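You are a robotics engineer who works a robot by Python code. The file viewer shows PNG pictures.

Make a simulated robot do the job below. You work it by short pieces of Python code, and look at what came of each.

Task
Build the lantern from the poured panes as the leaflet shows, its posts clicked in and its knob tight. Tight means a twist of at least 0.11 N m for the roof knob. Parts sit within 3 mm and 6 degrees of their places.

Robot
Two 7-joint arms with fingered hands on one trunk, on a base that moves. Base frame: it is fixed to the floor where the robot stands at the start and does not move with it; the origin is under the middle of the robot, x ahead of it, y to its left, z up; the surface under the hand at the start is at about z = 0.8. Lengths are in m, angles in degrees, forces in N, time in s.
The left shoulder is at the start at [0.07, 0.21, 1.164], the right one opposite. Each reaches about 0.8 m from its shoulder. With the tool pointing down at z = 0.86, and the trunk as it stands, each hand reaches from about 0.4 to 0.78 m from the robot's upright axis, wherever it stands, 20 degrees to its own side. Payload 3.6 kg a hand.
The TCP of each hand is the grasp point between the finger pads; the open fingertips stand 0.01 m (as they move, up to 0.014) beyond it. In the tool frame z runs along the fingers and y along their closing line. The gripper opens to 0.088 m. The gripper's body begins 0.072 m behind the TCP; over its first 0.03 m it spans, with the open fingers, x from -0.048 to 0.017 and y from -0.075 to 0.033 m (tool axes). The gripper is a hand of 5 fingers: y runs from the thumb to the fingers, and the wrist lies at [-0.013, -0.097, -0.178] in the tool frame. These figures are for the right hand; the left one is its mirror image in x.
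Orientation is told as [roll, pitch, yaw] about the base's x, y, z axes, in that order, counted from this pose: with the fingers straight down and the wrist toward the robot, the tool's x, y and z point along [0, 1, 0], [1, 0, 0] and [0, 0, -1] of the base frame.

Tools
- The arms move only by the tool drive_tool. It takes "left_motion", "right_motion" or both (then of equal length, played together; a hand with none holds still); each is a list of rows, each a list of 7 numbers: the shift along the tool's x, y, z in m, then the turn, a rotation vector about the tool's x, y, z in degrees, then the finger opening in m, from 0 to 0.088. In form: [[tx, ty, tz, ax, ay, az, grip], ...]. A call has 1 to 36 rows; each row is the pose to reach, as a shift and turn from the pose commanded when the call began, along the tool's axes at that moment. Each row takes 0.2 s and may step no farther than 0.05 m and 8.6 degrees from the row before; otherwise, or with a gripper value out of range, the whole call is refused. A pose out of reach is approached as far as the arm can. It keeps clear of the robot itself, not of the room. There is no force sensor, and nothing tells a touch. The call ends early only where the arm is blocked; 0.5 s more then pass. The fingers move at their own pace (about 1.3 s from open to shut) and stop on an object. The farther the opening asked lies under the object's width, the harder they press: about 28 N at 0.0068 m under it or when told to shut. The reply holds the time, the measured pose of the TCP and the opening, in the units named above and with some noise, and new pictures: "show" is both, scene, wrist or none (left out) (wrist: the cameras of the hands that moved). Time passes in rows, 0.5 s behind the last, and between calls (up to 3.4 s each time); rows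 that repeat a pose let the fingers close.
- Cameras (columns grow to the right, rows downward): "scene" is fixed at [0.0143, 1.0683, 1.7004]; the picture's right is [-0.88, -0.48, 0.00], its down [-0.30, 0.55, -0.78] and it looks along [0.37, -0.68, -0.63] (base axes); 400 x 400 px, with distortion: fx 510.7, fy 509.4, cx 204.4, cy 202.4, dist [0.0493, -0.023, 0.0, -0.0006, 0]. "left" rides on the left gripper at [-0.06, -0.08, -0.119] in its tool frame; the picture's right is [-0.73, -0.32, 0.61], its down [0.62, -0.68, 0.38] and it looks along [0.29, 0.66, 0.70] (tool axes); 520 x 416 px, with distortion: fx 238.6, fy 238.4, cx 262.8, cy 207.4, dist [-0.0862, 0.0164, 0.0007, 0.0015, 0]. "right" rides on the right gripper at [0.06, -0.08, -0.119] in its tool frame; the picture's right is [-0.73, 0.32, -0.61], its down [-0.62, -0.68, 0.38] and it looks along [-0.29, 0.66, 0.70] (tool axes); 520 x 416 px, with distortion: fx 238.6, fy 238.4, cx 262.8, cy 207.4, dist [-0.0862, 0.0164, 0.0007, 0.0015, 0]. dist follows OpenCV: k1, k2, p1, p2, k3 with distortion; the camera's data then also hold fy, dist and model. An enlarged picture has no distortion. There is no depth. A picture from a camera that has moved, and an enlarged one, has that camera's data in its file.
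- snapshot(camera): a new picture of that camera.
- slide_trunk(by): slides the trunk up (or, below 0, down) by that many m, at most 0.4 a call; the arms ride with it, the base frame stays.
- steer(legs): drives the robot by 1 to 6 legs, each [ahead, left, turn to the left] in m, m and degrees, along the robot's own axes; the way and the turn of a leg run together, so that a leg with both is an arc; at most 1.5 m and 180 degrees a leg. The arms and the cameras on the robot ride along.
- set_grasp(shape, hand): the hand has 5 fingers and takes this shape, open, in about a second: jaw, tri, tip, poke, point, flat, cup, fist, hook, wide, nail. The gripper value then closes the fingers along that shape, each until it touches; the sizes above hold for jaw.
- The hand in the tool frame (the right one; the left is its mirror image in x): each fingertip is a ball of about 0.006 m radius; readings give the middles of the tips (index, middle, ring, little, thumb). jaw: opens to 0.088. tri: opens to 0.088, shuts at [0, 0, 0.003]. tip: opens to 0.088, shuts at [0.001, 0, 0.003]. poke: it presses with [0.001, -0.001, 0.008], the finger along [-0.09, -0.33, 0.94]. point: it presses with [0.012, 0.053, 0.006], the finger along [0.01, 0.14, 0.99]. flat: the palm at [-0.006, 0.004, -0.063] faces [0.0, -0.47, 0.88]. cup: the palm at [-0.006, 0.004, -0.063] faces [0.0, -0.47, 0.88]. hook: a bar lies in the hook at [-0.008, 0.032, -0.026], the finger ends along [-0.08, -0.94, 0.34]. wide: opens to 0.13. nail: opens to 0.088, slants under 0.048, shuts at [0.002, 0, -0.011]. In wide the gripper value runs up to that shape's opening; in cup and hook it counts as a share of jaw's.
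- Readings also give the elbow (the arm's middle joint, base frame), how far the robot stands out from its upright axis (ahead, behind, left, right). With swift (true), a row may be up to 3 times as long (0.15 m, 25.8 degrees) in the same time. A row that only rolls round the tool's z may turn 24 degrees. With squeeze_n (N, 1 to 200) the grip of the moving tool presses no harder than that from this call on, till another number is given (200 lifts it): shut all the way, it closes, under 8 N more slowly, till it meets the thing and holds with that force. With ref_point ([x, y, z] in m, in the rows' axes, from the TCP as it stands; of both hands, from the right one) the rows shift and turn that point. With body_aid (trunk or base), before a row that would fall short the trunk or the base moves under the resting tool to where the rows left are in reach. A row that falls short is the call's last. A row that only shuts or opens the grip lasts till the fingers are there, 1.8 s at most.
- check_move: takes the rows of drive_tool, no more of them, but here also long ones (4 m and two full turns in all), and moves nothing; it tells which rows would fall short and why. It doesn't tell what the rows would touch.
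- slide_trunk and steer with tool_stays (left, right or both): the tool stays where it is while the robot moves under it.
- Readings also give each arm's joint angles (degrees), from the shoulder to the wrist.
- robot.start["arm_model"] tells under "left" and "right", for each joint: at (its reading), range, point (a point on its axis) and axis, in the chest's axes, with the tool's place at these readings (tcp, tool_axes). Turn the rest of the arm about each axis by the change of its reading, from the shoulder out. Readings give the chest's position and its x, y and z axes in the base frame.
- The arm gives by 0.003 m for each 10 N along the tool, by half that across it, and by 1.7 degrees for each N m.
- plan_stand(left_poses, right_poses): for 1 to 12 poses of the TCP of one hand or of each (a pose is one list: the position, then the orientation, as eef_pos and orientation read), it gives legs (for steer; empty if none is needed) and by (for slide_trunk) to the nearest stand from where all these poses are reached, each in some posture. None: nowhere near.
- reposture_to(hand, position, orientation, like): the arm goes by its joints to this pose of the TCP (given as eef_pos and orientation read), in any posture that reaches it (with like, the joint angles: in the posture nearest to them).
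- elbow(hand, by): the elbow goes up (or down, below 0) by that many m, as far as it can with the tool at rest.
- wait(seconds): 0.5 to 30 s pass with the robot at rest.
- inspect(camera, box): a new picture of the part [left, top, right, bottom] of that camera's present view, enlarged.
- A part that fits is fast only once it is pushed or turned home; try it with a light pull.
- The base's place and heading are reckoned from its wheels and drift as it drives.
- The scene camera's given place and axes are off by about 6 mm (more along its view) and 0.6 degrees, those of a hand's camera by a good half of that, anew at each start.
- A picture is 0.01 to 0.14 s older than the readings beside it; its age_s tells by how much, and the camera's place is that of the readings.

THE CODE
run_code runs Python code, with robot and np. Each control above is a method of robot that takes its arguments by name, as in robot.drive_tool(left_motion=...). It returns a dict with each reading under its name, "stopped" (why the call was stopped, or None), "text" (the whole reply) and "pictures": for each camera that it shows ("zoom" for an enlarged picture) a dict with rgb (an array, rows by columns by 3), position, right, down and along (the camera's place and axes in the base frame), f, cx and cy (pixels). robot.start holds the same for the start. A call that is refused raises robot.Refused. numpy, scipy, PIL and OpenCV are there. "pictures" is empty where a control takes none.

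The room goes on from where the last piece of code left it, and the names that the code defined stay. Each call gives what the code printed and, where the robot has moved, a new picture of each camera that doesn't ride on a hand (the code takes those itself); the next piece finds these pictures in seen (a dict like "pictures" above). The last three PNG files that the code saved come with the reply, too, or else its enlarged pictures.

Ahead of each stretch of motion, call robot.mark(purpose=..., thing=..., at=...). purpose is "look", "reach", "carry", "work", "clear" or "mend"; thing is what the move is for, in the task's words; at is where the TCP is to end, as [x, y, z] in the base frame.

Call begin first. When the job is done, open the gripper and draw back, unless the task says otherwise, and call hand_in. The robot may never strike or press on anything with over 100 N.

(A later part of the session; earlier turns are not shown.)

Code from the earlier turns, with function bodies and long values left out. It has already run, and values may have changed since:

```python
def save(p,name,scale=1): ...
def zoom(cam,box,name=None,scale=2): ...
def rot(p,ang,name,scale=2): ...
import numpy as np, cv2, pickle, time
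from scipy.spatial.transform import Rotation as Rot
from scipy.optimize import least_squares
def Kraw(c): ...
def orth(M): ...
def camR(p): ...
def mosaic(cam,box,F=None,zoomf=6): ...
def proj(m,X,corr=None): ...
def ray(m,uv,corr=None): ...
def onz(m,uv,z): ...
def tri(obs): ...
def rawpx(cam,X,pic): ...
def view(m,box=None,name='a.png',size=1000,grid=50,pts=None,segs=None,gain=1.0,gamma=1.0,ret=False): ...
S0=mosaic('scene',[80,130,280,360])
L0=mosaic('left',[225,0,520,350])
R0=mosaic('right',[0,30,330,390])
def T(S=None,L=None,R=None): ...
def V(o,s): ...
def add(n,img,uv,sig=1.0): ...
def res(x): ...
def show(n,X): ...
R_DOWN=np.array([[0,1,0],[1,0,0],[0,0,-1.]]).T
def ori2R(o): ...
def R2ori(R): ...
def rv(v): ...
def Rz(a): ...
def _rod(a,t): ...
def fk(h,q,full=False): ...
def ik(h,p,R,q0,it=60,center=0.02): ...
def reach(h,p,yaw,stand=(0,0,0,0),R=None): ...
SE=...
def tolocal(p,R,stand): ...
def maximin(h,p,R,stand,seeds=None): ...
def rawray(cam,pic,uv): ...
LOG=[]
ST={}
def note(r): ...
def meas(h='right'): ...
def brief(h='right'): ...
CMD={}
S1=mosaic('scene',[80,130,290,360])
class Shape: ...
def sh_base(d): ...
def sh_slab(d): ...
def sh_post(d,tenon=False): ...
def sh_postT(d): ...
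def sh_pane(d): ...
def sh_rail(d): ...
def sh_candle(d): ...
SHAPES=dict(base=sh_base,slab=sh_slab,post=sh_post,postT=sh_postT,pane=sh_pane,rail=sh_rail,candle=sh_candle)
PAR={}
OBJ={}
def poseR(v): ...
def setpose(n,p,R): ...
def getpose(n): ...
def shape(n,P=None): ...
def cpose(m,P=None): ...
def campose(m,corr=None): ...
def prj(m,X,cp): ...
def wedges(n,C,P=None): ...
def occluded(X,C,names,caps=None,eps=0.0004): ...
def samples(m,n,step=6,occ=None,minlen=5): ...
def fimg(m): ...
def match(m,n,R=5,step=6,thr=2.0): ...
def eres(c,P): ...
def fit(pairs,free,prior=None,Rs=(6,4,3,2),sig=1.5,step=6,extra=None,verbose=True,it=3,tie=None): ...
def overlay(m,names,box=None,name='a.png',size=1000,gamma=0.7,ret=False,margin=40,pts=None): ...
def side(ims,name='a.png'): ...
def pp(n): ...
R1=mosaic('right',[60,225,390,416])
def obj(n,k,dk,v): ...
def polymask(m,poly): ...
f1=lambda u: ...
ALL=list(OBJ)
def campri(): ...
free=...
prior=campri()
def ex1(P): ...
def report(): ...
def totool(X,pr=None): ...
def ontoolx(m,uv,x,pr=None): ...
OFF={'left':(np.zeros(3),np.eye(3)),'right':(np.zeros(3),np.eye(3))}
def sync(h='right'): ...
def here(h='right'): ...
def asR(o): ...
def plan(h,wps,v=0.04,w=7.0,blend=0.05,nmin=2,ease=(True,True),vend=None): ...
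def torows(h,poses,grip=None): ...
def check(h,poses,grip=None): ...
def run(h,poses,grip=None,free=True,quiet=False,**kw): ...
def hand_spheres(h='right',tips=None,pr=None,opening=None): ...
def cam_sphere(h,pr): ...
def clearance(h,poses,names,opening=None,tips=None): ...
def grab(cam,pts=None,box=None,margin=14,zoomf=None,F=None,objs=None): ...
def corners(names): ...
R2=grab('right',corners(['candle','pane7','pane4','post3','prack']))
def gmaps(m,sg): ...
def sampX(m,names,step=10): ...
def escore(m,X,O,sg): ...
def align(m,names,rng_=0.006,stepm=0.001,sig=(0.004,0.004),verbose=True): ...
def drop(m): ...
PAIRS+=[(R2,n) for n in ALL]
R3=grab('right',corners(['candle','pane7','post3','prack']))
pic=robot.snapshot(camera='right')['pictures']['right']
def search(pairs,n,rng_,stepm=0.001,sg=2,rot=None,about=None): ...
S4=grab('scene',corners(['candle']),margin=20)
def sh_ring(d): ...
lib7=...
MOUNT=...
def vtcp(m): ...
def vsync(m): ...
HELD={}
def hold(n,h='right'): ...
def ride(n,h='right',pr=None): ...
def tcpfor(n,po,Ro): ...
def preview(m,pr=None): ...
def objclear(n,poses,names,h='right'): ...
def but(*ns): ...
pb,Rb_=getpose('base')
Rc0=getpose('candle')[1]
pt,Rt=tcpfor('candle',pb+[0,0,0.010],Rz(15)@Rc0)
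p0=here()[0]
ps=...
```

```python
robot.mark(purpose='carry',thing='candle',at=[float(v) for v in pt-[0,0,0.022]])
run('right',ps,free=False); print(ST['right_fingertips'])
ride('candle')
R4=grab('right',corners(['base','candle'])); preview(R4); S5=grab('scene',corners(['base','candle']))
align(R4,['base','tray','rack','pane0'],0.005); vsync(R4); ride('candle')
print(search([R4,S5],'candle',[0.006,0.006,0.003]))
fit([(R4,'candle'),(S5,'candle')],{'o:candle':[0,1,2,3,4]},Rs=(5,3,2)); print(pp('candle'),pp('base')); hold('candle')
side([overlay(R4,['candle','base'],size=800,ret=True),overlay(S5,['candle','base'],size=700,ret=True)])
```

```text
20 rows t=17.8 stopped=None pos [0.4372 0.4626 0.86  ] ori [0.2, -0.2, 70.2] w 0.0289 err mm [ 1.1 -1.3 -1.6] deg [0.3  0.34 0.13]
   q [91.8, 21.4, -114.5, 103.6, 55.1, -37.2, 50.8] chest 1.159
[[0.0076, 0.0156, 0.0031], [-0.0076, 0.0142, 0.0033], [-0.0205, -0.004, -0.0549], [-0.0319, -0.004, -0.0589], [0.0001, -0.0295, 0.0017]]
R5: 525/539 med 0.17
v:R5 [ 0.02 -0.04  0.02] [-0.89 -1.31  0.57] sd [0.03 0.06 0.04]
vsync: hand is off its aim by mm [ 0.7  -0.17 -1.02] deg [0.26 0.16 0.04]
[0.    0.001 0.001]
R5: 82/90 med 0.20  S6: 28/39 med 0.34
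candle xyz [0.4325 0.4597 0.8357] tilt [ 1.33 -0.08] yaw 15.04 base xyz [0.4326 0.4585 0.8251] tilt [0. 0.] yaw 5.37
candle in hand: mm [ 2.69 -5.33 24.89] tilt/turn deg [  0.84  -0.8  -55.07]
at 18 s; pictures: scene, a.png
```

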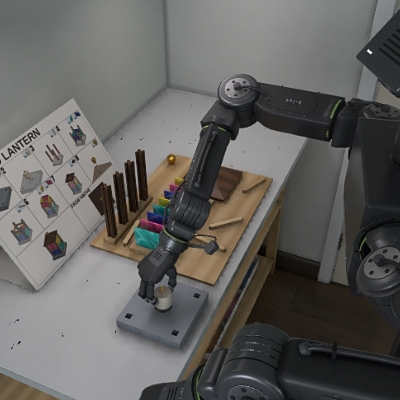

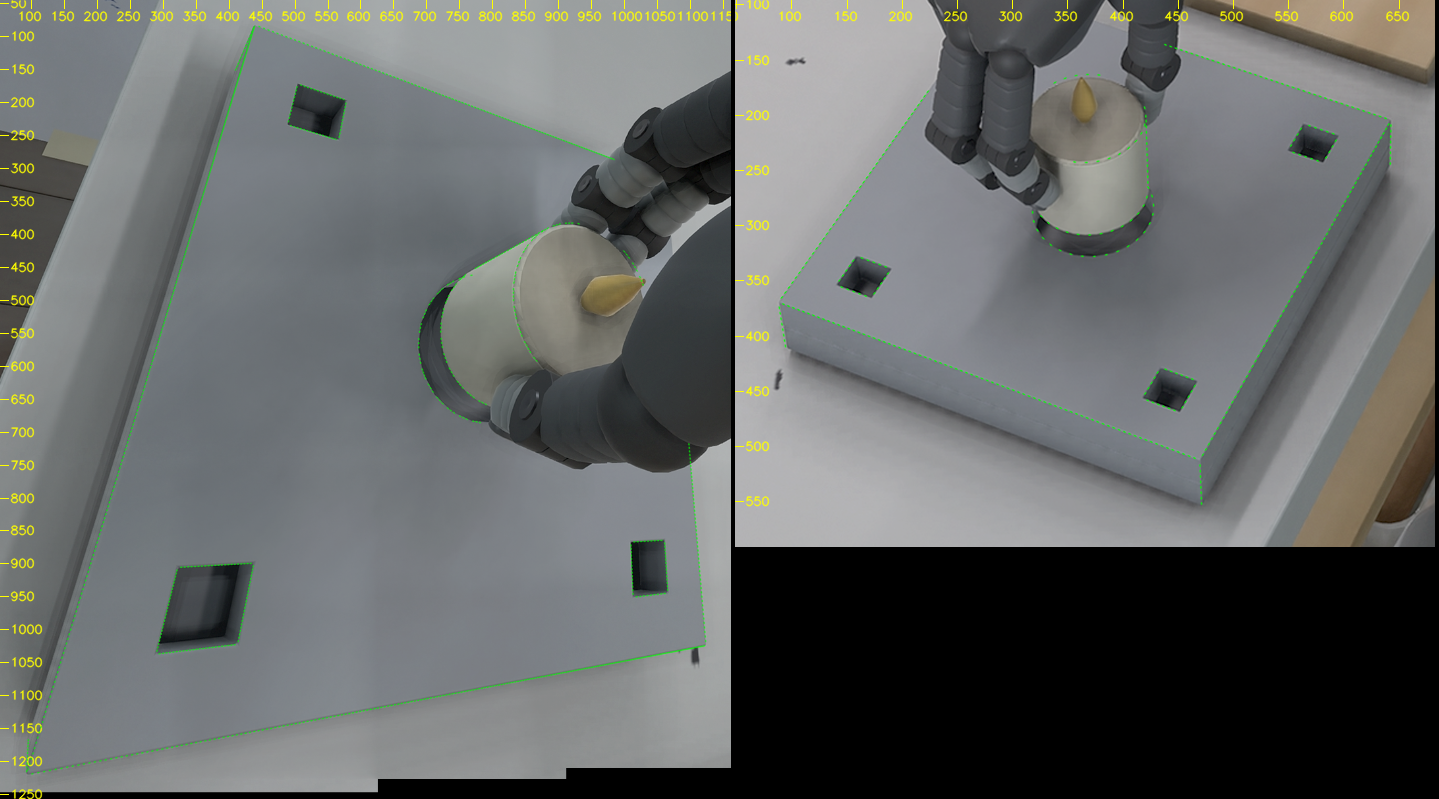

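```python
def upright(n,yaw=None):
    v=PAR['o:'+n]; return Rz(np.degrees(v[5]) if yaw is None else yaw)
Ru=upright('candle')
p1,R1_=tcpfor('candle',pb+[0,0,0.003],Ru); p2,_=tcpfor('candle',pb+[0,0,-0.0122],Ru)
ps=plan('right',[(p1,R1_,0.003),(p2,R1_)],v=0.007)
robot.mark(purpose='carry',thing='candle',at=[float(v) for v in p2])
run('right',ps,free=False); print(ST['right_fingertips']); ride('candle')
R5=grab('right',corners(['base','candle'])); preview(R5); S6=grab('scene',corners(['base','candle']))
align(R5,['base'],0.003); vsync(R5); ride('candle')
fit([(R5,'candle'),(S6,'candle')],{'o:candle':[0,1,2,3,4]},Rs=(5,3,2)); print(pp('candle'))
side([overlay(R5,['candle'],size=600,ret=True,margin=100),overlay(S6,['candle'],size=600,ret=True)])
```

```text
8 rows t=19.6 stopped=None pos [0.4368 0.4638 0.8393] ori [-0.2, 1.2, 70.1] w 0.0288 err mm [-0.2  0.7  1.6] deg [-0.08  0.2  -0.01]
   q [89.4, 20.1, -115.3, 101.4, 53.8, -37.2, 50.5] chest 1.159
[[0.0076, 0.0156, 0.0031], [-0.0076, 0.0142, 0.0033], [-0.0205, -0.004, -0.0549], [-0.0319, -0.004, -0.0589], [0.0001, -0.0295, 0.0017]]
R7: 557/567 med 0.15
v:R7 [0.07 0.   0.06] [-0.16 -0.98 -0.32] sd [0.02 0.03 0.03]
vsync: hand is off its aim by mm [-0.66  0.2   1.24] deg [-0.03  0.05 -0.01]
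R7: 47/53 med 0.07  S8: 15/24 med 0.39
candle xyz [0.432  0.4586 0.813 ] tilt [-0.47  0.34] yaw 15.03
at 20 s; pictures: scene, a.png
```

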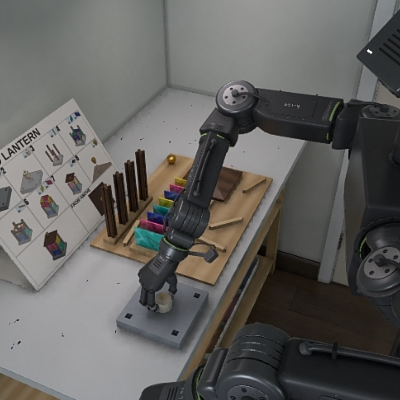

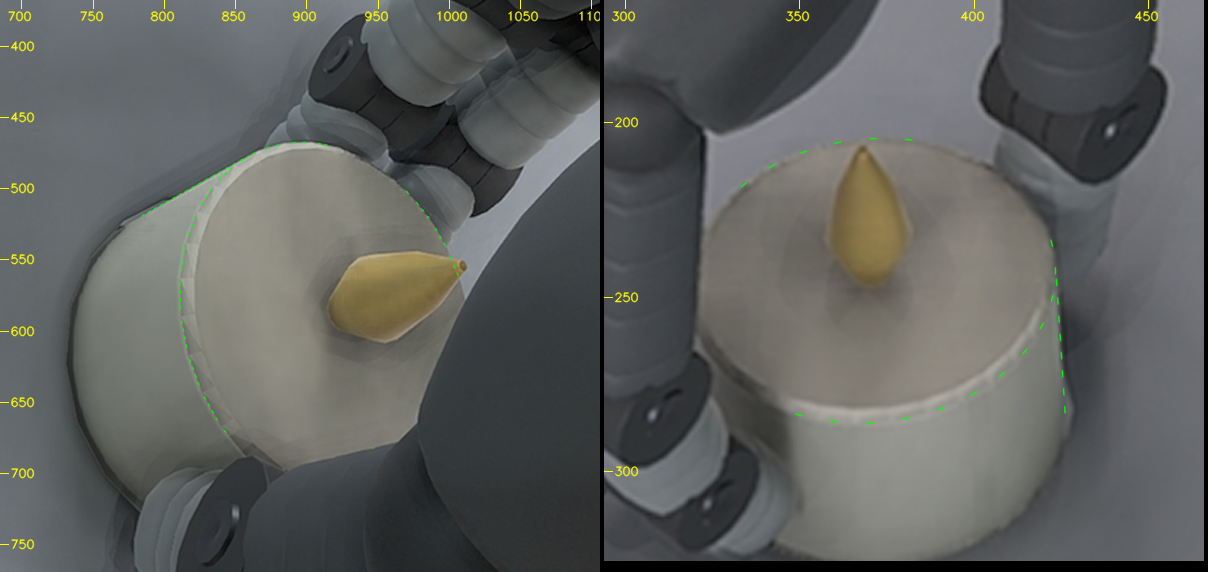

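```python
PAIRS=[(m_,n) for m_,n in PAIRS if n!='candle']; free.pop('o:candle'); free.pop('d:candle')
for m_ in (S0,S1,L0,R0,R1): m_['objs']=list(ALL)
PAIRS+=[(R3,n) for n in ALL if n!='candle']+[(R4,'base'),(R5,'base')]
VS=np.r_[[np.radians(0.08)]*3,[0.0008]*3]
for m_ in (L0,R0,R1,R2,R3,R4,R5): free['v:'+m_['id']]=range(6); prior['v:'+m_['id']]=(np.zeros(6),VS)
def ex1(P):
    z=P['o:tray'][2]
    return np.array([(P['o:base'][2]-0.825)/5e-4,(P['d:base'][2]-0.055)/5e-5]+[(P['o:'+k][2]-P['d:rail'][2]-z)/2e-4 for k in ('r1','r2','r3','r4')]+[(P[f'o:post{i}'][2]-P['o:prack'][2])/2e-4 for i in range(4)])
cand=PAR['o:candle'][:3]-PAR['o:base'][:3]
SD=fit(PAIRS,free,prior,Rs=(2.5,2),step=10,extra=ex1,it=2); report(); PAR['o:candle'][:3]=PAR['o:base'][:3]+cand
for n in ['base','post0','post1','post2','post3']: print(pp(n))
vsync(R5)
def holes():
    p,R=getpose('base'); o=PAR['d:base'][2]
    return {k:p+R@np.array([x*o,y*o,0]) for k,(x,y) in dict(A=(1,-1),B=(-1,-1),C=(-1,1),D=(1,1)).items()}
print(holes())
st=(-0.0052,0.2687,18.2,0)
for nm,p in [('post0',[0.669,0.326,0.97]),('post3',[0.685,0.16,0.97]),('D',[0.482,0.518,0.98]),('C',[0.373,0.508,0.98]),('B',[0.383,0.4,0.98])]:
    print(nm,[maximin('right',p,asR(y),st,SE[:3]) for y in (5.4,95.4)])
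```

```text
S0: 1896/1948 med 0.24  S1: 1822/1893 med 0.26  L0: 3156/3423 med 0.30  R0: 3057/3303 med 0.27  R1: 1858/1956 med 0.25  R2: 2557/2646 med 0.25  R3: 1780/1842 med 0.23  R5: 416/424 med 0.14  R7: 449/455 med 0.14
scene [ 0.392  0.441 -0.131] [ 2.56 -3.24  6.19] sd [0.018 0.071 0.058] [1.84 0.88 1.35]
left [-0.065  0.068 -0.102] [0.   1.73 1.08] sd [0.091 0.082 0.094] [1.19 1.23 1.13]
right [-0.118  0.255 -0.141] [-0.2  -1.21 -0.55] sd [0.054 0.044 0.058] [0.83 0.89 0.8 ]
old [-4.4437  1.0898] 0.33862439984454323
d:base [74.9  25.   55.02  6.46 19.94]
d:post [  9.01   2.23   3.99   3.62 155.8    5.    12.  ]
d:pane [49.26  1.58 66.  ]
d:tray [169.85 229.79   8.  ]
d:rack [ 59.84 128.91  15.  ]
d:prack [ 16.1 102.4  15. ]
d:rail [45.05  5.76 11.41 49.12  1.62  0.5 ]
d:candle [18.95 34.52]
v:L0 [-0.01  0.    0.01] [-0.05  0.14 -0.15]
v:R0 [ 0.06  0.05 -0.  ] [-0.04  0.05 -0.64]
v:R1 [-0.07  0.01  0.03] [0.19 0.02 0.64]
v:R2 [ 0.04 -0.03 -0.08] [ 0.7   0.75 -0.45]
v:R3 [-0.03 -0.03 -0.  ] [-0.79 -0.54  0.57]
v:R5 [-0.   -0.02  0.  ] [-0.35 -0.29  0.42]
v:R7 [0.04 0.02 0.04] [ 0.37  0.03 -0.47]
base xyz [0.4321 0.4594 0.825 ] tilt [0. 0.] yaw 5.39
post0 xyz [0.6688 0.3266 0.8213] tilt [0. 0.] yaw 5.34
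post1 xyz [0.6741 0.2719 0.8213] tilt [0. 0.] yaw 5.53
post2 xyz [0.6795 0.2172 0.8214] tilt [0. 0.] yaw 5.51
post3 xyz [0.6849 0.1625 0.8213] tilt [0. 0.] yaw 5.21
vsync: hand is off its aim by mm [ 0.53  1.02 -0.16] deg [-0.03  0.01 -0.02]
{'A': array([0.492 , 0.4098, 0.825 ]), 'B': array([0.3824, 0.3995, 0.825 ]), 'C': array([0.3721, 0.5091, 0.825 ]), 'D': array([0.4817, 0.5194, 0.825 ])}
post0 [(array([ 107.,   27., -122.,   80.,   72.,  -56.,   76.]), np.float64(25.3)), (array([  97.,   22., -117.,   41.,  148.,  -65.,  -73.]), np.float64(15.7))]
post3 [(array([ 108.,   53., -119.,   90.,   68.,  -53.,   60.]), np.float64(28.1)), (array([ 104.,   35., -139.,   41.,  -12.,   73.,   87.]), np.float64(8.3))]
D [(array([ 117.,   -7., -124.,   85.,   83.,  -65.,  106.]), np.float64(16.3)), (array([  99.,   14., -105.,   78.,  114.,  -44.,  -21.]), np.float64(36.6))]
C [(array([ 124.,  -11., -119.,  102.,   85.,  -69.,  124.]), np.float64(11.7)), (array([ 101.,   16., -103.,  103.,   91.,  -42.,   11.]), np.float64(39.5))]
B [(array([ 134.,    1., -127.,  125.,   79.,  -62.,  134.]), np.float64(19.1)), (array([ 86.,  38., -86., 120.,  84., -56.,   5.]), np.float64(24.0))]
at 20 s; pictures: none, as the robot has not moved
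```

```python
p0,Rh=here()
pp0,Rp0=getpose('post0'); yaw0=np.degrees(PAR['o:post0'][5]); top=pp0[2]+PAR['d:post'][4]
pre=np.r_[pp0[:2],top+0.018]
ps=plan('right',[(p0+[0,0,0.07],Rh,0.04),(pre+[-0.07,0.04,0.03],None,0.06),(pre+[0,0,0.012],yaw0,0.012),(pre,yaw0)])
H_=holes()
print(len(ps),check('right',ps+[(pre-[0,0,0.045],asR(yaw0)),(pre,asR(yaw0)),(H_['D']+[0,0,0.17],asR(yaw0)),(H_['D']+[0,0,0.12],asR(yaw0)),(H_['C']+[0,0,0.17],asR(yaw0)),(H_['C']+[0,0,0.12],asR(yaw0))],0.05)[:400])
print(clearance('right',ps,but(),0.058))
robot.mark(purpose='clear',thing='candle',at=[float(v) for v in p0+[0,0,0.07]])
run('right',[(p0,Rh)]+ps[:4],0.058,free=False,squeeze_n=200) if False else None
```

```text
16 every row is in reach
right fingertips at the last pose, as now bent (base frame): [[0.386, 0.517, 0.941], [0.386, 0.503, 0.941], [0.369, 0.487, 0.999], [0.37, 0.477, 1.003], [0.342, 0.507, 0.943]]
candle 1.9mm@row0/s14, base 9.3mm@row0/s42, post0 25.0mm@row15/s42, post1 42.8mm@row15/s42, post2 79.9mm@row15/s61
at 20 s; pictures: scene
```

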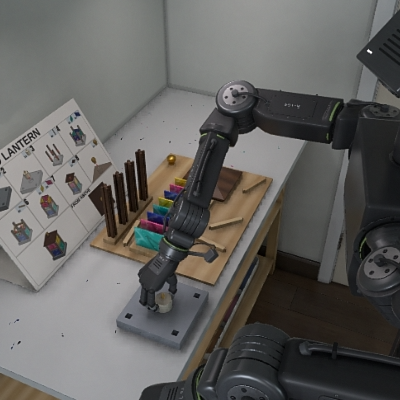

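```python
robot.mark(purpose='clear',thing='candle',at=[float(v) for v in p0+[0,0,0.045]])
ps=plan('right',[(p0+[0,0,0.045],Rh)],v=0.03)
run('right',[(p0,Rh)]+ps,0.064,free=False,squeeze_n=200)
robot.mark(purpose='reach',thing='post',at=[float(v) for v in pre-[0,0,0.045]])
ps=plan('right',[(p0+[0.02,-0.01,0.12],None,0.06),(pre+[-0.07,0.04,0.03],None,0.06),(pre+[0,0,0.012],yaw0,0.012),(pre,yaw0)])
run('right',ps,0.042,free=False); print(ST['right_fingertips'])
tipw=lambda h='right':np.array(ST[h+'_fingertips'])@here(h)[1].T+here(h)[0]
R6=grab('right',np.r_[corners(['post0','pane0','pane3']),tipw()[[0,1,4]]]); preview(R6); S7=grab('scene',np.r_[corners(['post0']),tipw()])
align(R6,but('candle'),0.004); vsync(R6)
tw=tipw()[[0,1,4]]
side([overlay(R6,but(),size=900,ret=True,pts=prj(R6,tw,cpose(R6))),overlay(S7,['post0'],size=900,ret=True,pts=prj(S7,tw,cpose(S7)),box=[0,0,*S7['rgb'].shape[1::-1]])])
```

```text
6 rows t=22.3 stopped=None pos [0.4357 0.4636 0.8823] ori [-0.1, 1.2, 70.0] w 0.0615 err mm [-1.1 -0.7 -1.5] deg [ 0.01  0.23 -0.08]
   q [95.0, 21.1, -114.1, 104.4, 60.4, -39.0, 48.6] chest 1.163
14 rows t=25.5 stopped=None pos [0.6683 0.3263 0.995 ] ori [0.2, 0.1, 5.2] w 0.0407 err mm [-0.5 -0.3 -0.1] deg [ 0.19  0.12 -0.14]
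   q [104.5, 29.8, -111.2, 81.2, 69.1, -63.2, 72.8] chest 1.164
[[0.0069, 0.0273, 0.003], [-0.007, 0.0269, 0.0042], [-0.0213, -0.006, -0.0458], [-0.0294, -0.0072, -0.053], [-0.0004, -0.0267, 0.002]]
R9: 1875/2012 med 0.33
v:R9 [ 0.02 -0.   -0.01] [-0.25  0.05 -0.17] sd [0.07 0.05 0.08]
vsync: hand is off its aim by mm [-1.24 -0.49 -0.47] deg [ 0.05  0.19 -0.11]
at 26 s; pictures: scene, a.png
```

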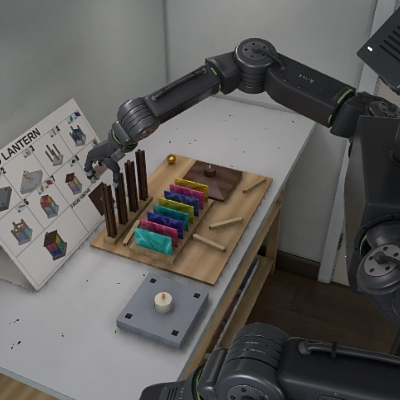

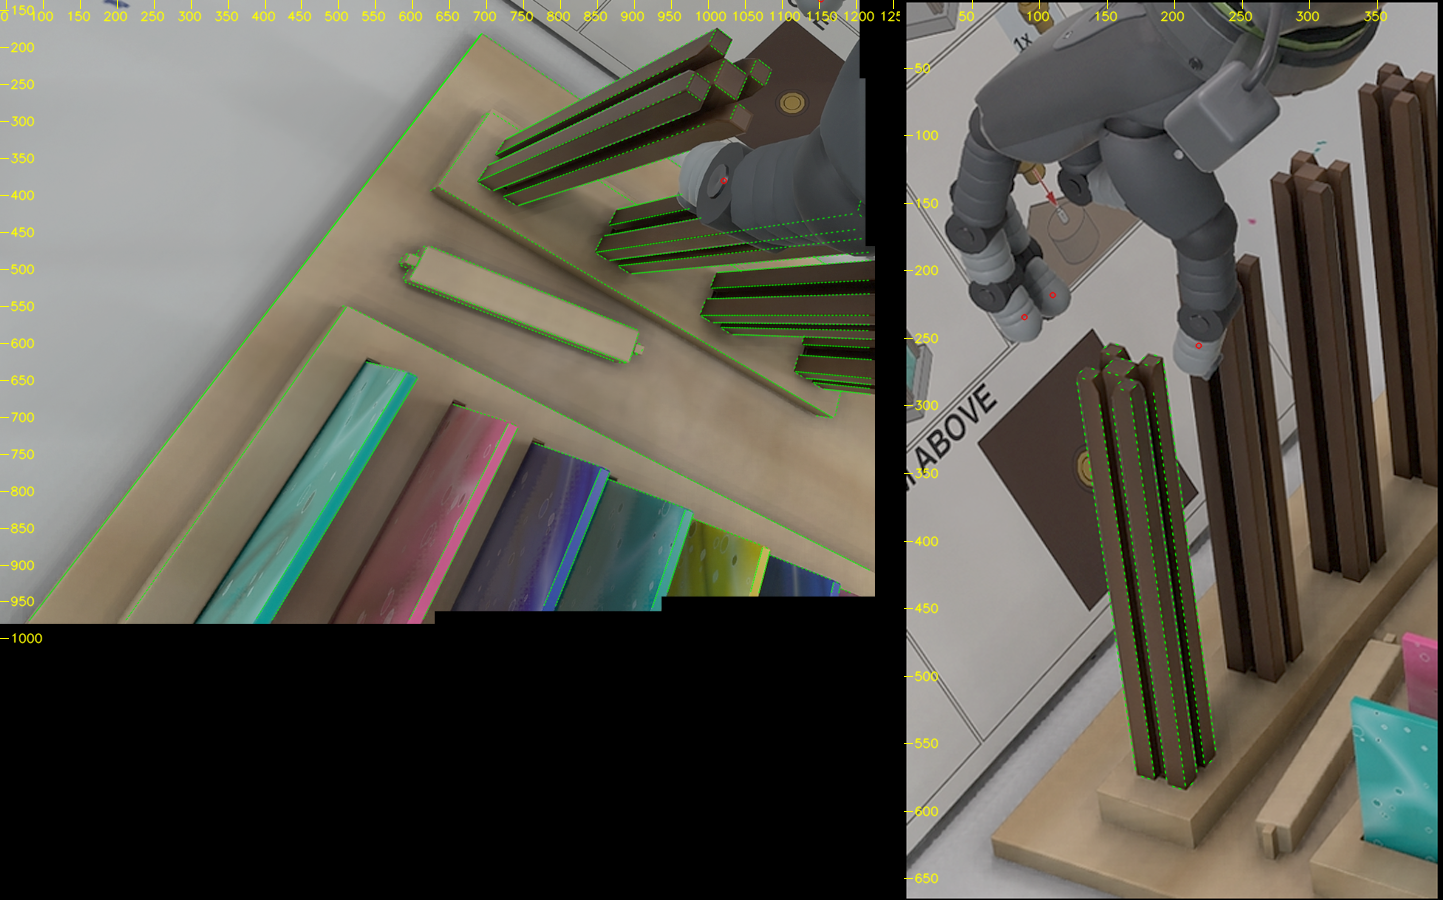

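```python
Rt_=grab('right',tw,margin=25,zoomf=6); PAR['v:'+Rt_['id']]=PAR['v:'+R6['id']].copy()
def ballsegs(m,cs,r=0.006):
    segs=[]; C=cpose(m)[0]
    for c in cs:
        d=(c-C)/np.linalg.norm(c-C); e1=np.cross(d,[0,0,1]); e1/=np.linalg.norm(e1); e2=np.cross(d,e1); a=np.radians(np.arange(0,361,10))
        u=prj(m,c+r*(np.cos(a)[:,None]*e1+np.sin(a)[:,None]*e2),cpose(m)); segs+=[(u[i],u[i+1],(255,0,0)) for i in range(0,len(u)-1,2)]
    return segs
u=prj(Rt_,tw[:2],cpose(Rt_)); v_=prj(S7,tw,cpose(S7))
side([view(Rt_,np.r_[u.min(0)-110,u.max(0)+110],size=650,segs=ballsegs(Rt_,tw),gamma=0.6,ret=True),view(S7,np.r_[v_.min(0)-35,v_.max(0)+35],size=800,segs=ballsegs(S7,tw),gamma=0.6,ret=True)])
```

```text
at 26 s; pictures: a.png
```

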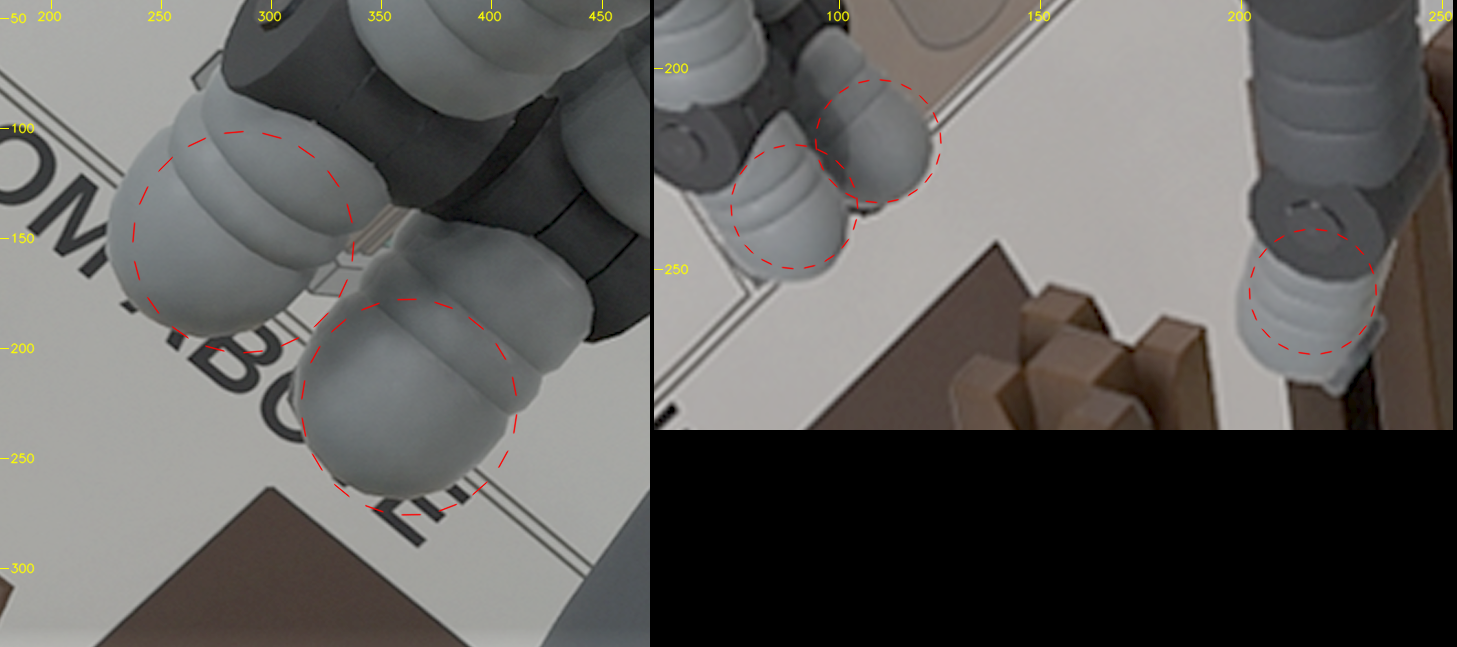

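```python
FO=np.array([0.001,0.0004,0.0005])
Rg=asR(yaw0); g=np.r_[pp0[:2],top-0.0105]-Rg@FO
robot.mark(purpose='reach',thing='post',at=[float(v) for v in g])
ps=plan('right',[(g+[0,0,0.012],Rg,0.008),(g,Rg)],v=0.015)
run('right',ps+[ps[-1]],[0.042]*len(ps)+[0.012],free=False); print(ST['right_fingertips'])
def look(names,statics,held=None,scene=True,extra=None,rng_=0.003,zoomf=None):
    X=corners(names)
    if extra is not None: X=np.r_[X,extra]
    m=grab('right',X,zoomf=zoomf); preview(m); s=grab('scene',X) if scene else None
    align(m,statics,rng_); vsync(m)
    if held: ride(held)
    return m,s
R7,S8=look(['post0','pane0','pane2'],but('candle','post0'),extra=tipw()[[0,1,4]])
fit([(R7,'post0'),(S8,'post0')],{'o:post0':range(6)},Rs=(12,8,5,3,2)); print(pp('post0')); hold('post0')
side([overlay(R7,['post0'],size=800,ret=True,margin=130),overlay(S8,['post0'],size=800,ret=True,margin=100)])
```

```text
7 rows t=28.6 stopped=None pos [0.6686 0.326  0.9668] ori [0.2, 0.1, 5.3] w 0.0147 err mm [ 0.1  0.4 -0.3] deg [ 0.19  0.12 -0.04]
   q [102.5, 29.3, -113.3, 81.0, 67.0, -60.4, 75.0] chest 1.164
[[0.007, 0.0126, 0.0031], [-0.0079, 0.0123, 0.0017], [-0.0207, -0.0058, -0.0508], [-0.0309, -0.0057, -0.0559], [0.0016, -0.0091, 0.0009]]
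R12: 1691/1815 med 0.34
v:R12 [0.05 0.13 0.01] [-0.74  0.72  0.06] sd [0.07 0.06 0.08]
vsync: hand is off its aim by mm [-0.01  0.05 -0.37] deg [ 0.05  0.22 -0.1 ]
R12: 402/413 med 0.23  S13: 311/312 med 0.21
post0 xyz [0.6683 0.3263 0.8224] tilt [-0.09 -0.14] yaw 2.99
post0 in hand: mm [  0.45   0.4  144.36] tilt/turn deg [-0.16 -0.35 -2.25]
at 29 s; pictures: scene, a.png
```

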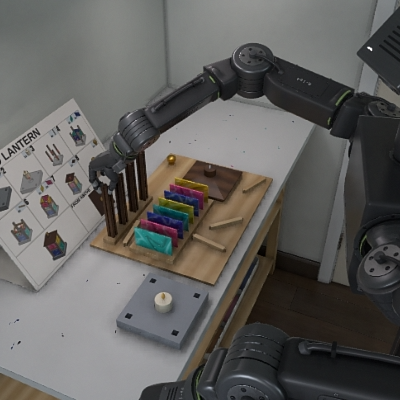

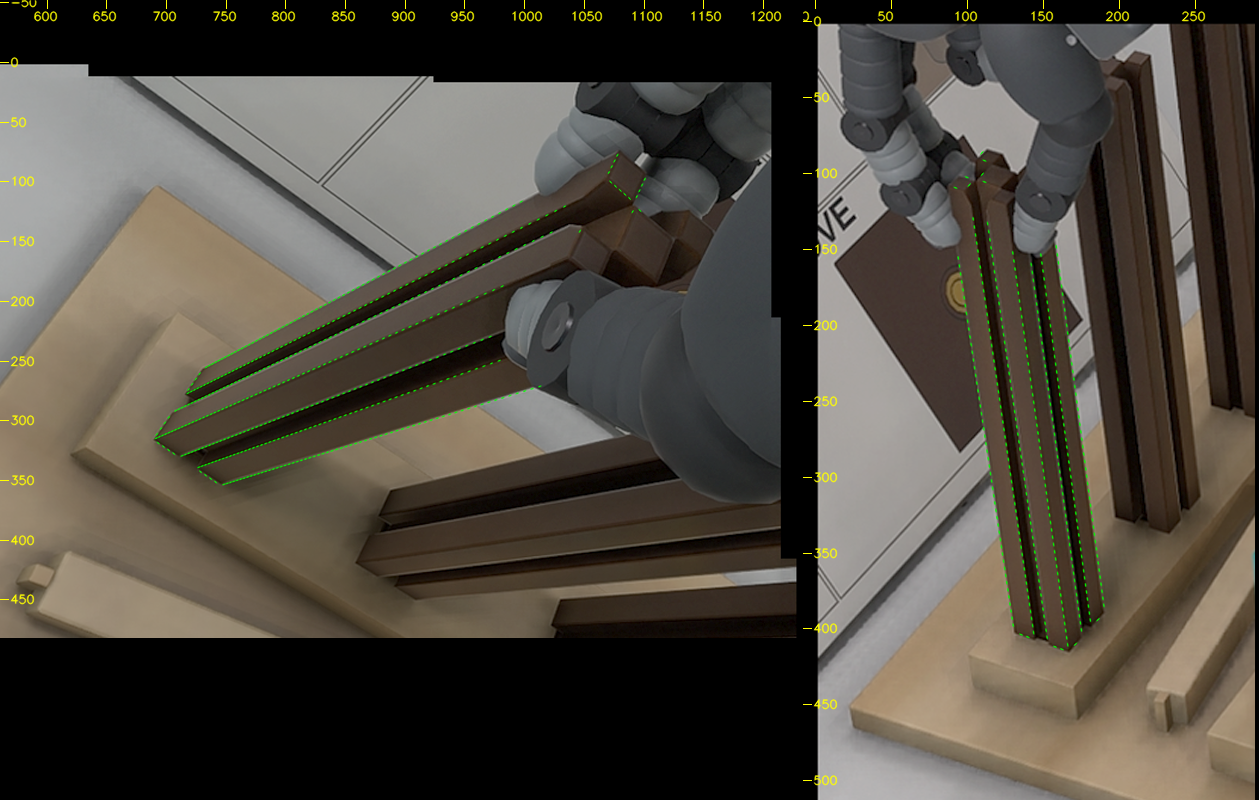

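```python
yb=np.degrees(PAR['o:base'][5]); H_=holes()
p0,Rh=here(); pt,Rt=tcpfor('post0',H_['D']+[0,0,0.024],Rz(yb))
ps=plan('right',[(p0+[0,0,0.05],Rh,0.025),(pt+[0.03,-0.03,0.022],Rt,0.04),(pt,Rt)],v=0.035)
print(len(ps),check('right',ps)[:30]); print(clearance('right',ps,but('post0'))); print(objclear('post0',ps[1:],but()))
robot.mark(purpose='carry',thing='post',at=[float(v) for v in pt-[0,0,0.024]])
run('right',ps,free=False); print(ST['right_fingertips']); ride('post0')
R8,S9=look(['post0','base'],['base','candle'],'post0',rng_=0.004)
fit([(R8,'post0'),(S9,'post0')],{'o:post0':range(6)},Rs=(12,8,5,3,2)); print(pp('post0'),H_['D']); hold('post0')
def near(m,X,r): u=prj(m,np.asarray(X),cpose(m)); return np.r_[u-r,u+r]
Xb=getpose('post0')[0]-[0,0,0.01]
side([overlay(R8,['post0','base'],size=700,ret=True,box=near(R8,Xb,110),gamma=0.5),overlay(S9,['post0','base'],size=700,ret=True,box=near(S9,Xb,70),gamma=0.5)])
```

```text
13 every row is in reach
right fi
post1 26.4mm@row0/s64, post2 66.4mm@row0/s61, pane0 105.2mm@row0/s16, pane1 108.1mm@row0/s16, post3 117.3mm@row0/s60
prack 23.3mm@row0, base 24.0mm@row11, r4 33.3mm@row0, post1 36.2mm@row0, tray 36.6mm@row0
13 rows t=31.8 stopped=None pos [0.4835 0.5207 0.9936] ori [0.3, 0.0, 7.4] w 0.0128 err mm [1.3 2.1 0.2] deg [ 0.18 -0.32 -0.23]
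   q [111.5, -1.4, -113.7, 86.2, 75.6, -72.5, 102.5] chest 1.163
[[0.007, 0.0126, 0.0031], [-0.0061, 0.0115, 0.0022], [-0.0216, -0.0039, -0.0549], [-0.0307, -0.0048, -0.0588], [0.0001, -0.0102, 0.0025]]
R14: 267/347 med 0.39
v:R14 [-0.01  0.23 -0.05] [-0.56 -0.79 -0.3 ] sd [0.4  0.29 0.2 ]
vsync: hand is off its aim by mm [0.21 0.68 0.01] deg [ 0.03 -0.08 -0.08]
R14: 369/411 med 0.21  S15: 334/335 med 0.29
post0 xyz [0.4828 0.5175 0.8493] tilt [-1.26 -1.07] yaw 5.85 [0.4817 0.5194 0.825 ]
post0 in hand: mm [ -2.24   0.74 144.03] tilt/turn deg [-1.56 -1.17 -1.7 ]
at 32 s; pictures: scene, a.png
```

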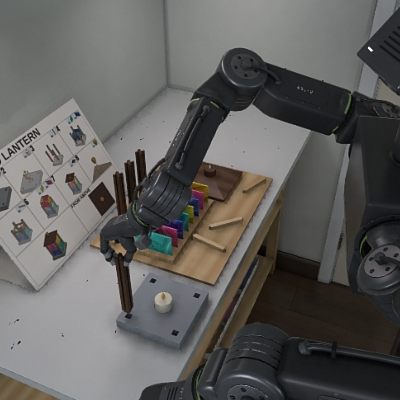

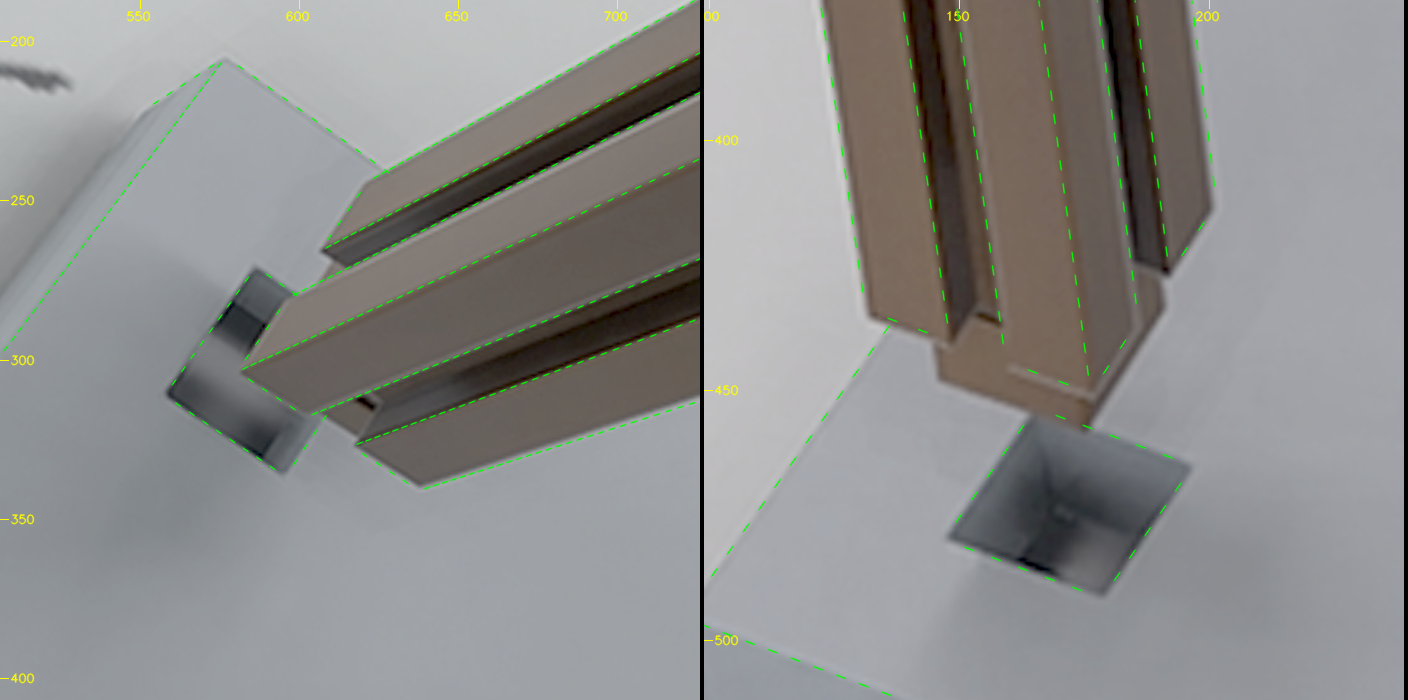

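```python
PAR['d:post'][5:]=[0.006,0.010]
for i in range(4): OBJ[f'post{i}']=('postT','d:post')
p,R=getpose('post0')
def f_(x): 
    X=np.array([[1,1,0],[-1,1,0],[-1,-1,0]])*x[0]-[0,0,x[1]]
    return (prj(S9,X@R.T+p,cpose(S9))-np.array([(145.6,448),(175.2,458),(191,433)])).ravel()
s=least_squares(f_,[0.006,0.01]); print(s.x,s.fun); PAR['d:post'][5:]=s.x
k='v:'+R8['id']
sd=fit([(R8,'post0'),(S9,'post0'),(R8,'base'),(R8,'candle')],{'o:post0':range(6),k:range(6),'d:post':[5,6]},{k:(np.zeros(6),[0.002]*3+[0.002]*3)},Rs=(3,2,1.5),step=4,verbose=2)
print(PAR['d:post'],pp('post0'),np.array(sd['o:post0'])*1000,PAR[k])
fit([(S9,'base')],{'o:base':[0,1,5]},Rs=(3,2)); print(pp('base'))
overlay(R8,['post0','base','candle'],size=1200,gamma=0.6)
```

```text
[0.0059 0.0097] [ 0.2426 -0.6622 -0.101   0.147   0.4928  0.4319]
R14:post0: 610/616 med 0.23  S15:post0: 523/526 med 0.29  R14:base: 482/629 med 0.30  R14:candle: 62/98 med 0.96
[0.009  0.0022 0.004  0.0036 0.1558 0.006  0.0089] post0 xyz [0.4831 0.5172 0.848 ] tilt [-1.06 -0.93] yaw 6.29 [0.0989 0.0895 0.2418 1.0689 1.1078 2.6392] [ 0.0009  0.001  -0.0007 -0.0011 -0.001  -0.0002]
S15: 323/327 med 0.19
base xyz [0.4321 0.4594 0.825 ] tilt [0. 0.] yaw 5.42
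at 32 s; pictures: a.png
```

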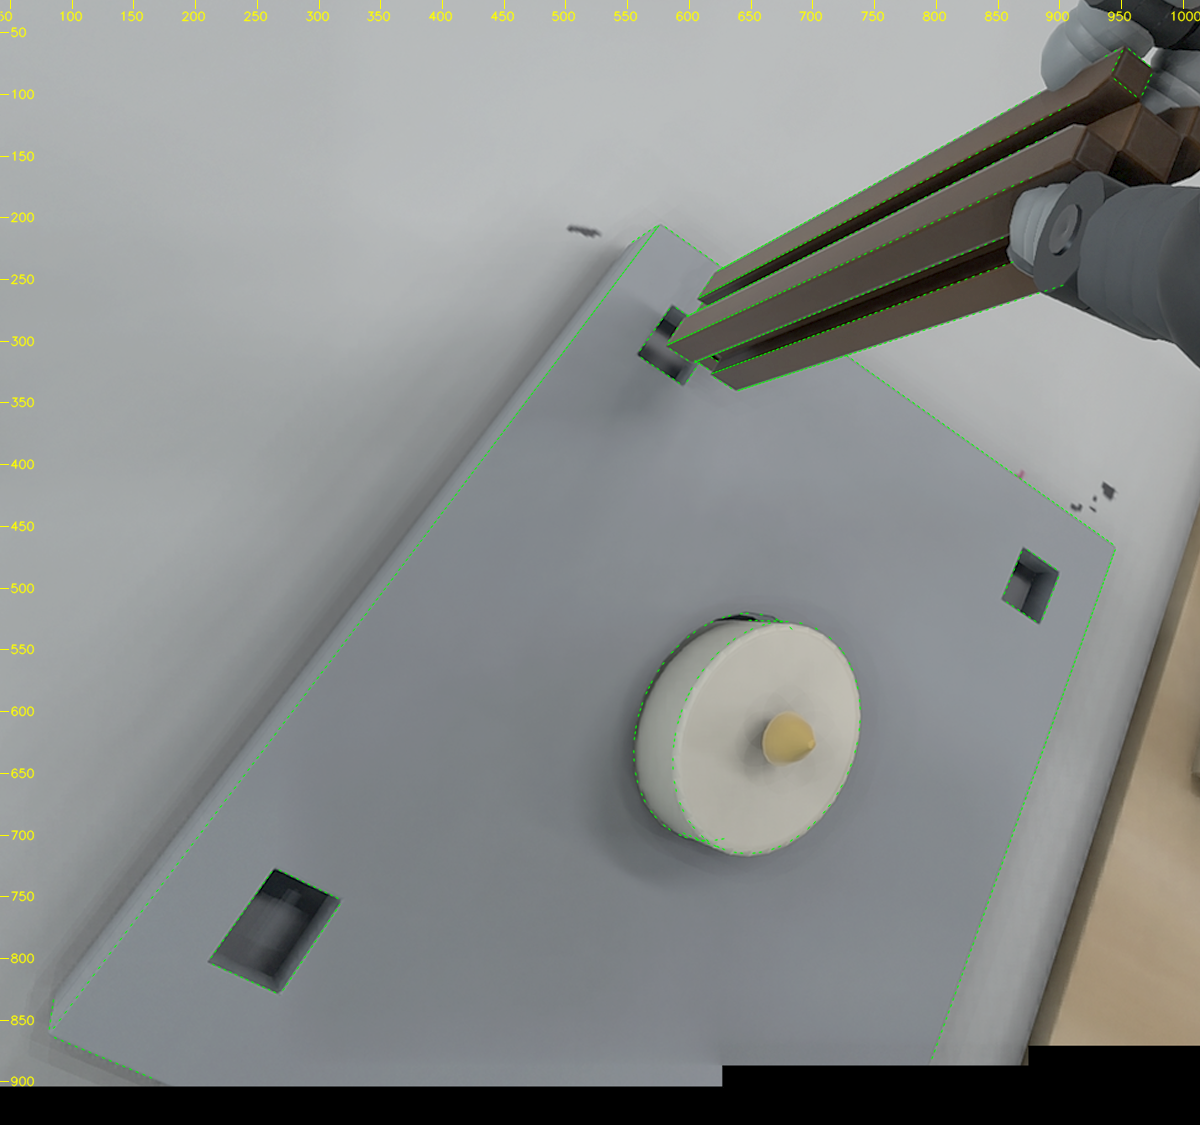

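```python
vsync(R8); hold('post0'); H_=holes(); yb=np.degrees(PAR['o:base'][5])
pt,Rt=tcpfor('post0',H_['D']+[0,0,0.0135],Rz(yb))
robot.mark(purpose='carry',thing='post',at=[float(v) for v in pt-[0,0,0.0135]])
run('right',plan('right',[(pt,Rt)],v=0.006),free=False); ride('post0')
def measure(n,statics,names=None,Rs=(6,4,2.5,1.5),show=True,focus=None,rng_=0.002,r=(90,50),zoomf=None):
    m,s=look(names or [n,'base'],statics,n,rng_=rng_,zoomf=zoomf); k='v:'+m['id']
    fit([(m,n),(s,n)],{'o:'+n:range(6)},Rs=Rs,verbose=False)
    sd=fit([(m,n),(s,n)]+[(m,o) for o in statics],{'o:'+n:range(6),k:range(6)},{k:(np.zeros(6),[0.002]*3+[0.002]*3)},Rs=(2,1.5),step=5,it=2)
    vsync(m); print(pp(n),'sd',np.round(np.array(sd['o:'+n][:3])*1000,2)); hold(n)
    if show:
        X=getpose(n)[0] if focus is None else focus
        side([overlay(m,[n]+statics,size=600,ret=True,box=near(m,X,r[0]),gamma=0.5),overlay(s,[n]+statics,size=600,ret=True,box=near(s,X,r[1]),gamma=0.5)])
    return m,s
m,s=measure('post0',['base'],focus=H_['D']+[0,0,0.008]); print('off hole mm',(getpose('post0')[0]-H_['D'])*1000)
```

```text
vsync: hand is off its aim by mm [-0.54 -0.26  0.09] deg [ 0.06 -0.17  0.01]
post0 in hand: mm [ -2.53   1.17 145.49] tilt/turn deg [-1.39 -0.88 -1.27]
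5 rows t=33.4 stopped=None pos [0.4841 0.5179 0.9841] ori [1.2, 0.6, 7.2] w 0.0118 err mm [ 1.3 -0.5  0.1] deg [-0.17 -0.28  0.51]
   q [110.4, -0.9, -114.1, 86.4, 74.7, -71.6, 103.5] chest 1.163
R16: 222/302 med 0.33
v:R16 [0.03 0.07 0.03] [ 0.14 -1.    0.34] sd [0.45 0.31 0.23]
vsync: hand is off its aim by mm [ 0.86 -0.84  0.24] deg [-0.39 -0.33  0.47]
R16: 470/977 med 0.39  S17: 122/415 med 0.87
vsync: hand is off its aim by mm [-0.08 -0.02 -0.02] deg [-0.   -0.03  0.  ]
post0 xyz [0.484  0.5168 0.836 ] tilt [-0.47 -0.47] yaw 5.11 sd [0.41 0.37 0.66]
post0 in hand: mm [ -3.35   1.81 148.14] tilt/turn deg [-1.49 -0.99 -2.05]
off hole mm [ 2.3847 -2.5514 11.0325]
at 33 s; pictures: scene, a.png
```

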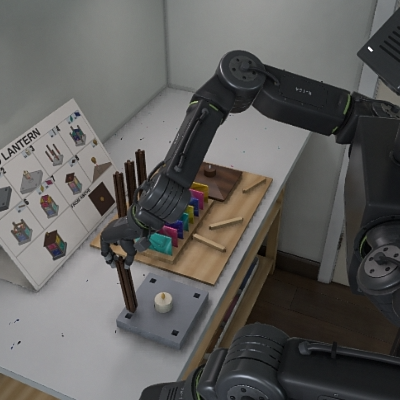

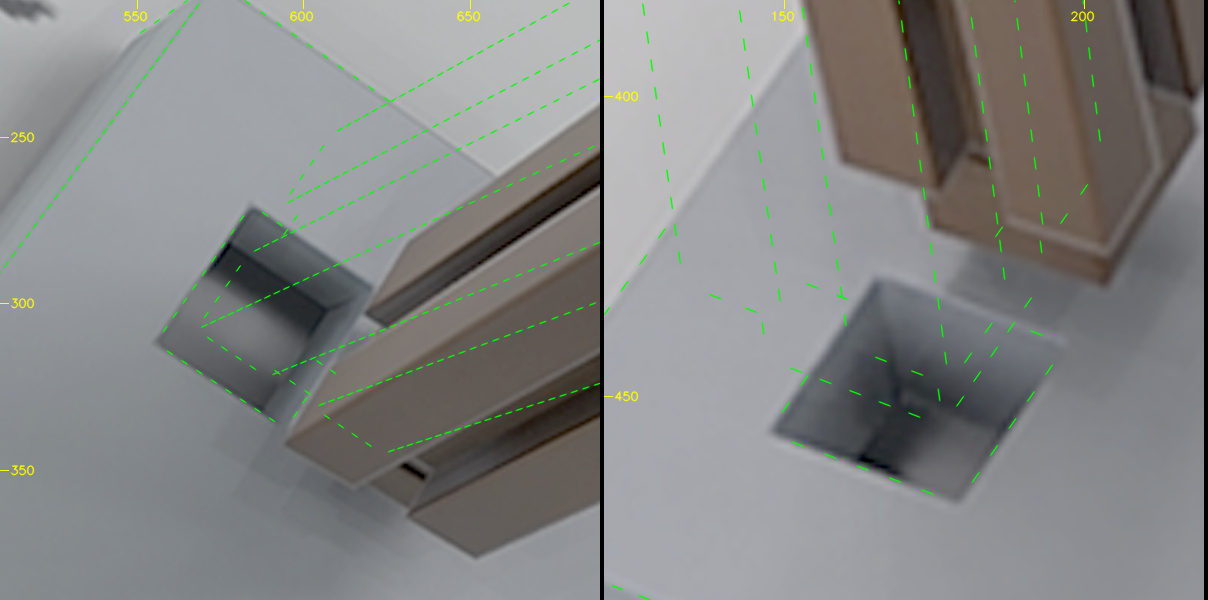

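```python
print(ST['right_fingertips'])
def search_tilt(views,n,pivot_local,amax=10,da=0.5,sg=2,shift=0.002):
    p,R=getpose(n); pv=p+R@np.array(pivot_local); data=[(m,)+sampX(m,[n],8) for m in views]; best=(-1,None)
    g=np.arange(-shift,shift+1e-9,0.001) if shift else np.zeros(1); D=np.stack(np.meshgrid(g,g,g[::2] if shift else g),-1).reshape(-1,3)
    for ax in np.arange(-amax,amax+1e-9,da):
        for ay in np.arange(-amax,amax+1e-9,da):
            Q=rv(np.radians([ax,ay,0])); sc=sum(escore(m,((X-pv)@Q.T+pv)[None]+D[:,None],O[None],sg) for m,X,O in data if len(X))
            if sc.max()>best[0]: best=(sc.max(),Q,D[sc.argmax()],ax,ay)
    setpose(n,pv+best[1]@(p-pv)+best[2],best[1]@R); return best[2:]
print(search_tilt([m,s],'post0',[0,0,0.145]))
align(m,['base','candle'],0.002); vsync(m)
fit([(m,'post0'),(s,'post0')],{'o:post0':range(6)},Rs=(6,4,3,2)); print(pp('post0')); hold('post0')
z1=grab('right',tipw()[[0,1,4]],margin=25,zoomf=6); PAR['v:'+z1['id']]=PAR['v:'+m['id']].copy(); z2=grab('scene',tipw()[[0,1,4]],margin=18)
side([overlay(z1,['post0'],size=750,ret=True,box=near(z1,here()[0],260),gamma=0.5),overlay(z2,['post0'],size=750,ret=True,box=near(z2,here()[0]+[0,0,0.01],110),gamma=0.5)])
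```

```text
[[0.007, 0.0126, 0.0031], [-0.0069, 0.0116, 0.0029], [-0.021, -0.006, -0.0493], [-0.0305, -0.007, -0.0533], [0.0023, -0.0121, 0.0023]]
(array([-0.001,  0.   ,  0.002]), np.float64(-4.0), np.float64(1.0))
R16: 278/354 med 0.42
v:R16 [-0.06  0.18  0.04] [ 0.48 -0.7   0.13] sd [0.36 0.26 0.19]
vsync: hand is off its aim by mm [ 0.41  0.33 -0.19] deg [-0.09  0.14  0.01]
R16: 341/408 med 0.22  S17: 331/333 med 0.30
post0 xyz [0.4794 0.5073 0.8403] tilt [-4.81  0.4 ] yaw 5.50
post0 in hand: mm [-12.27  -4.07 143.6 ] tilt/turn deg [-5.63  0.21 -1.7 ]
at 33 s; pictures: a.png
```

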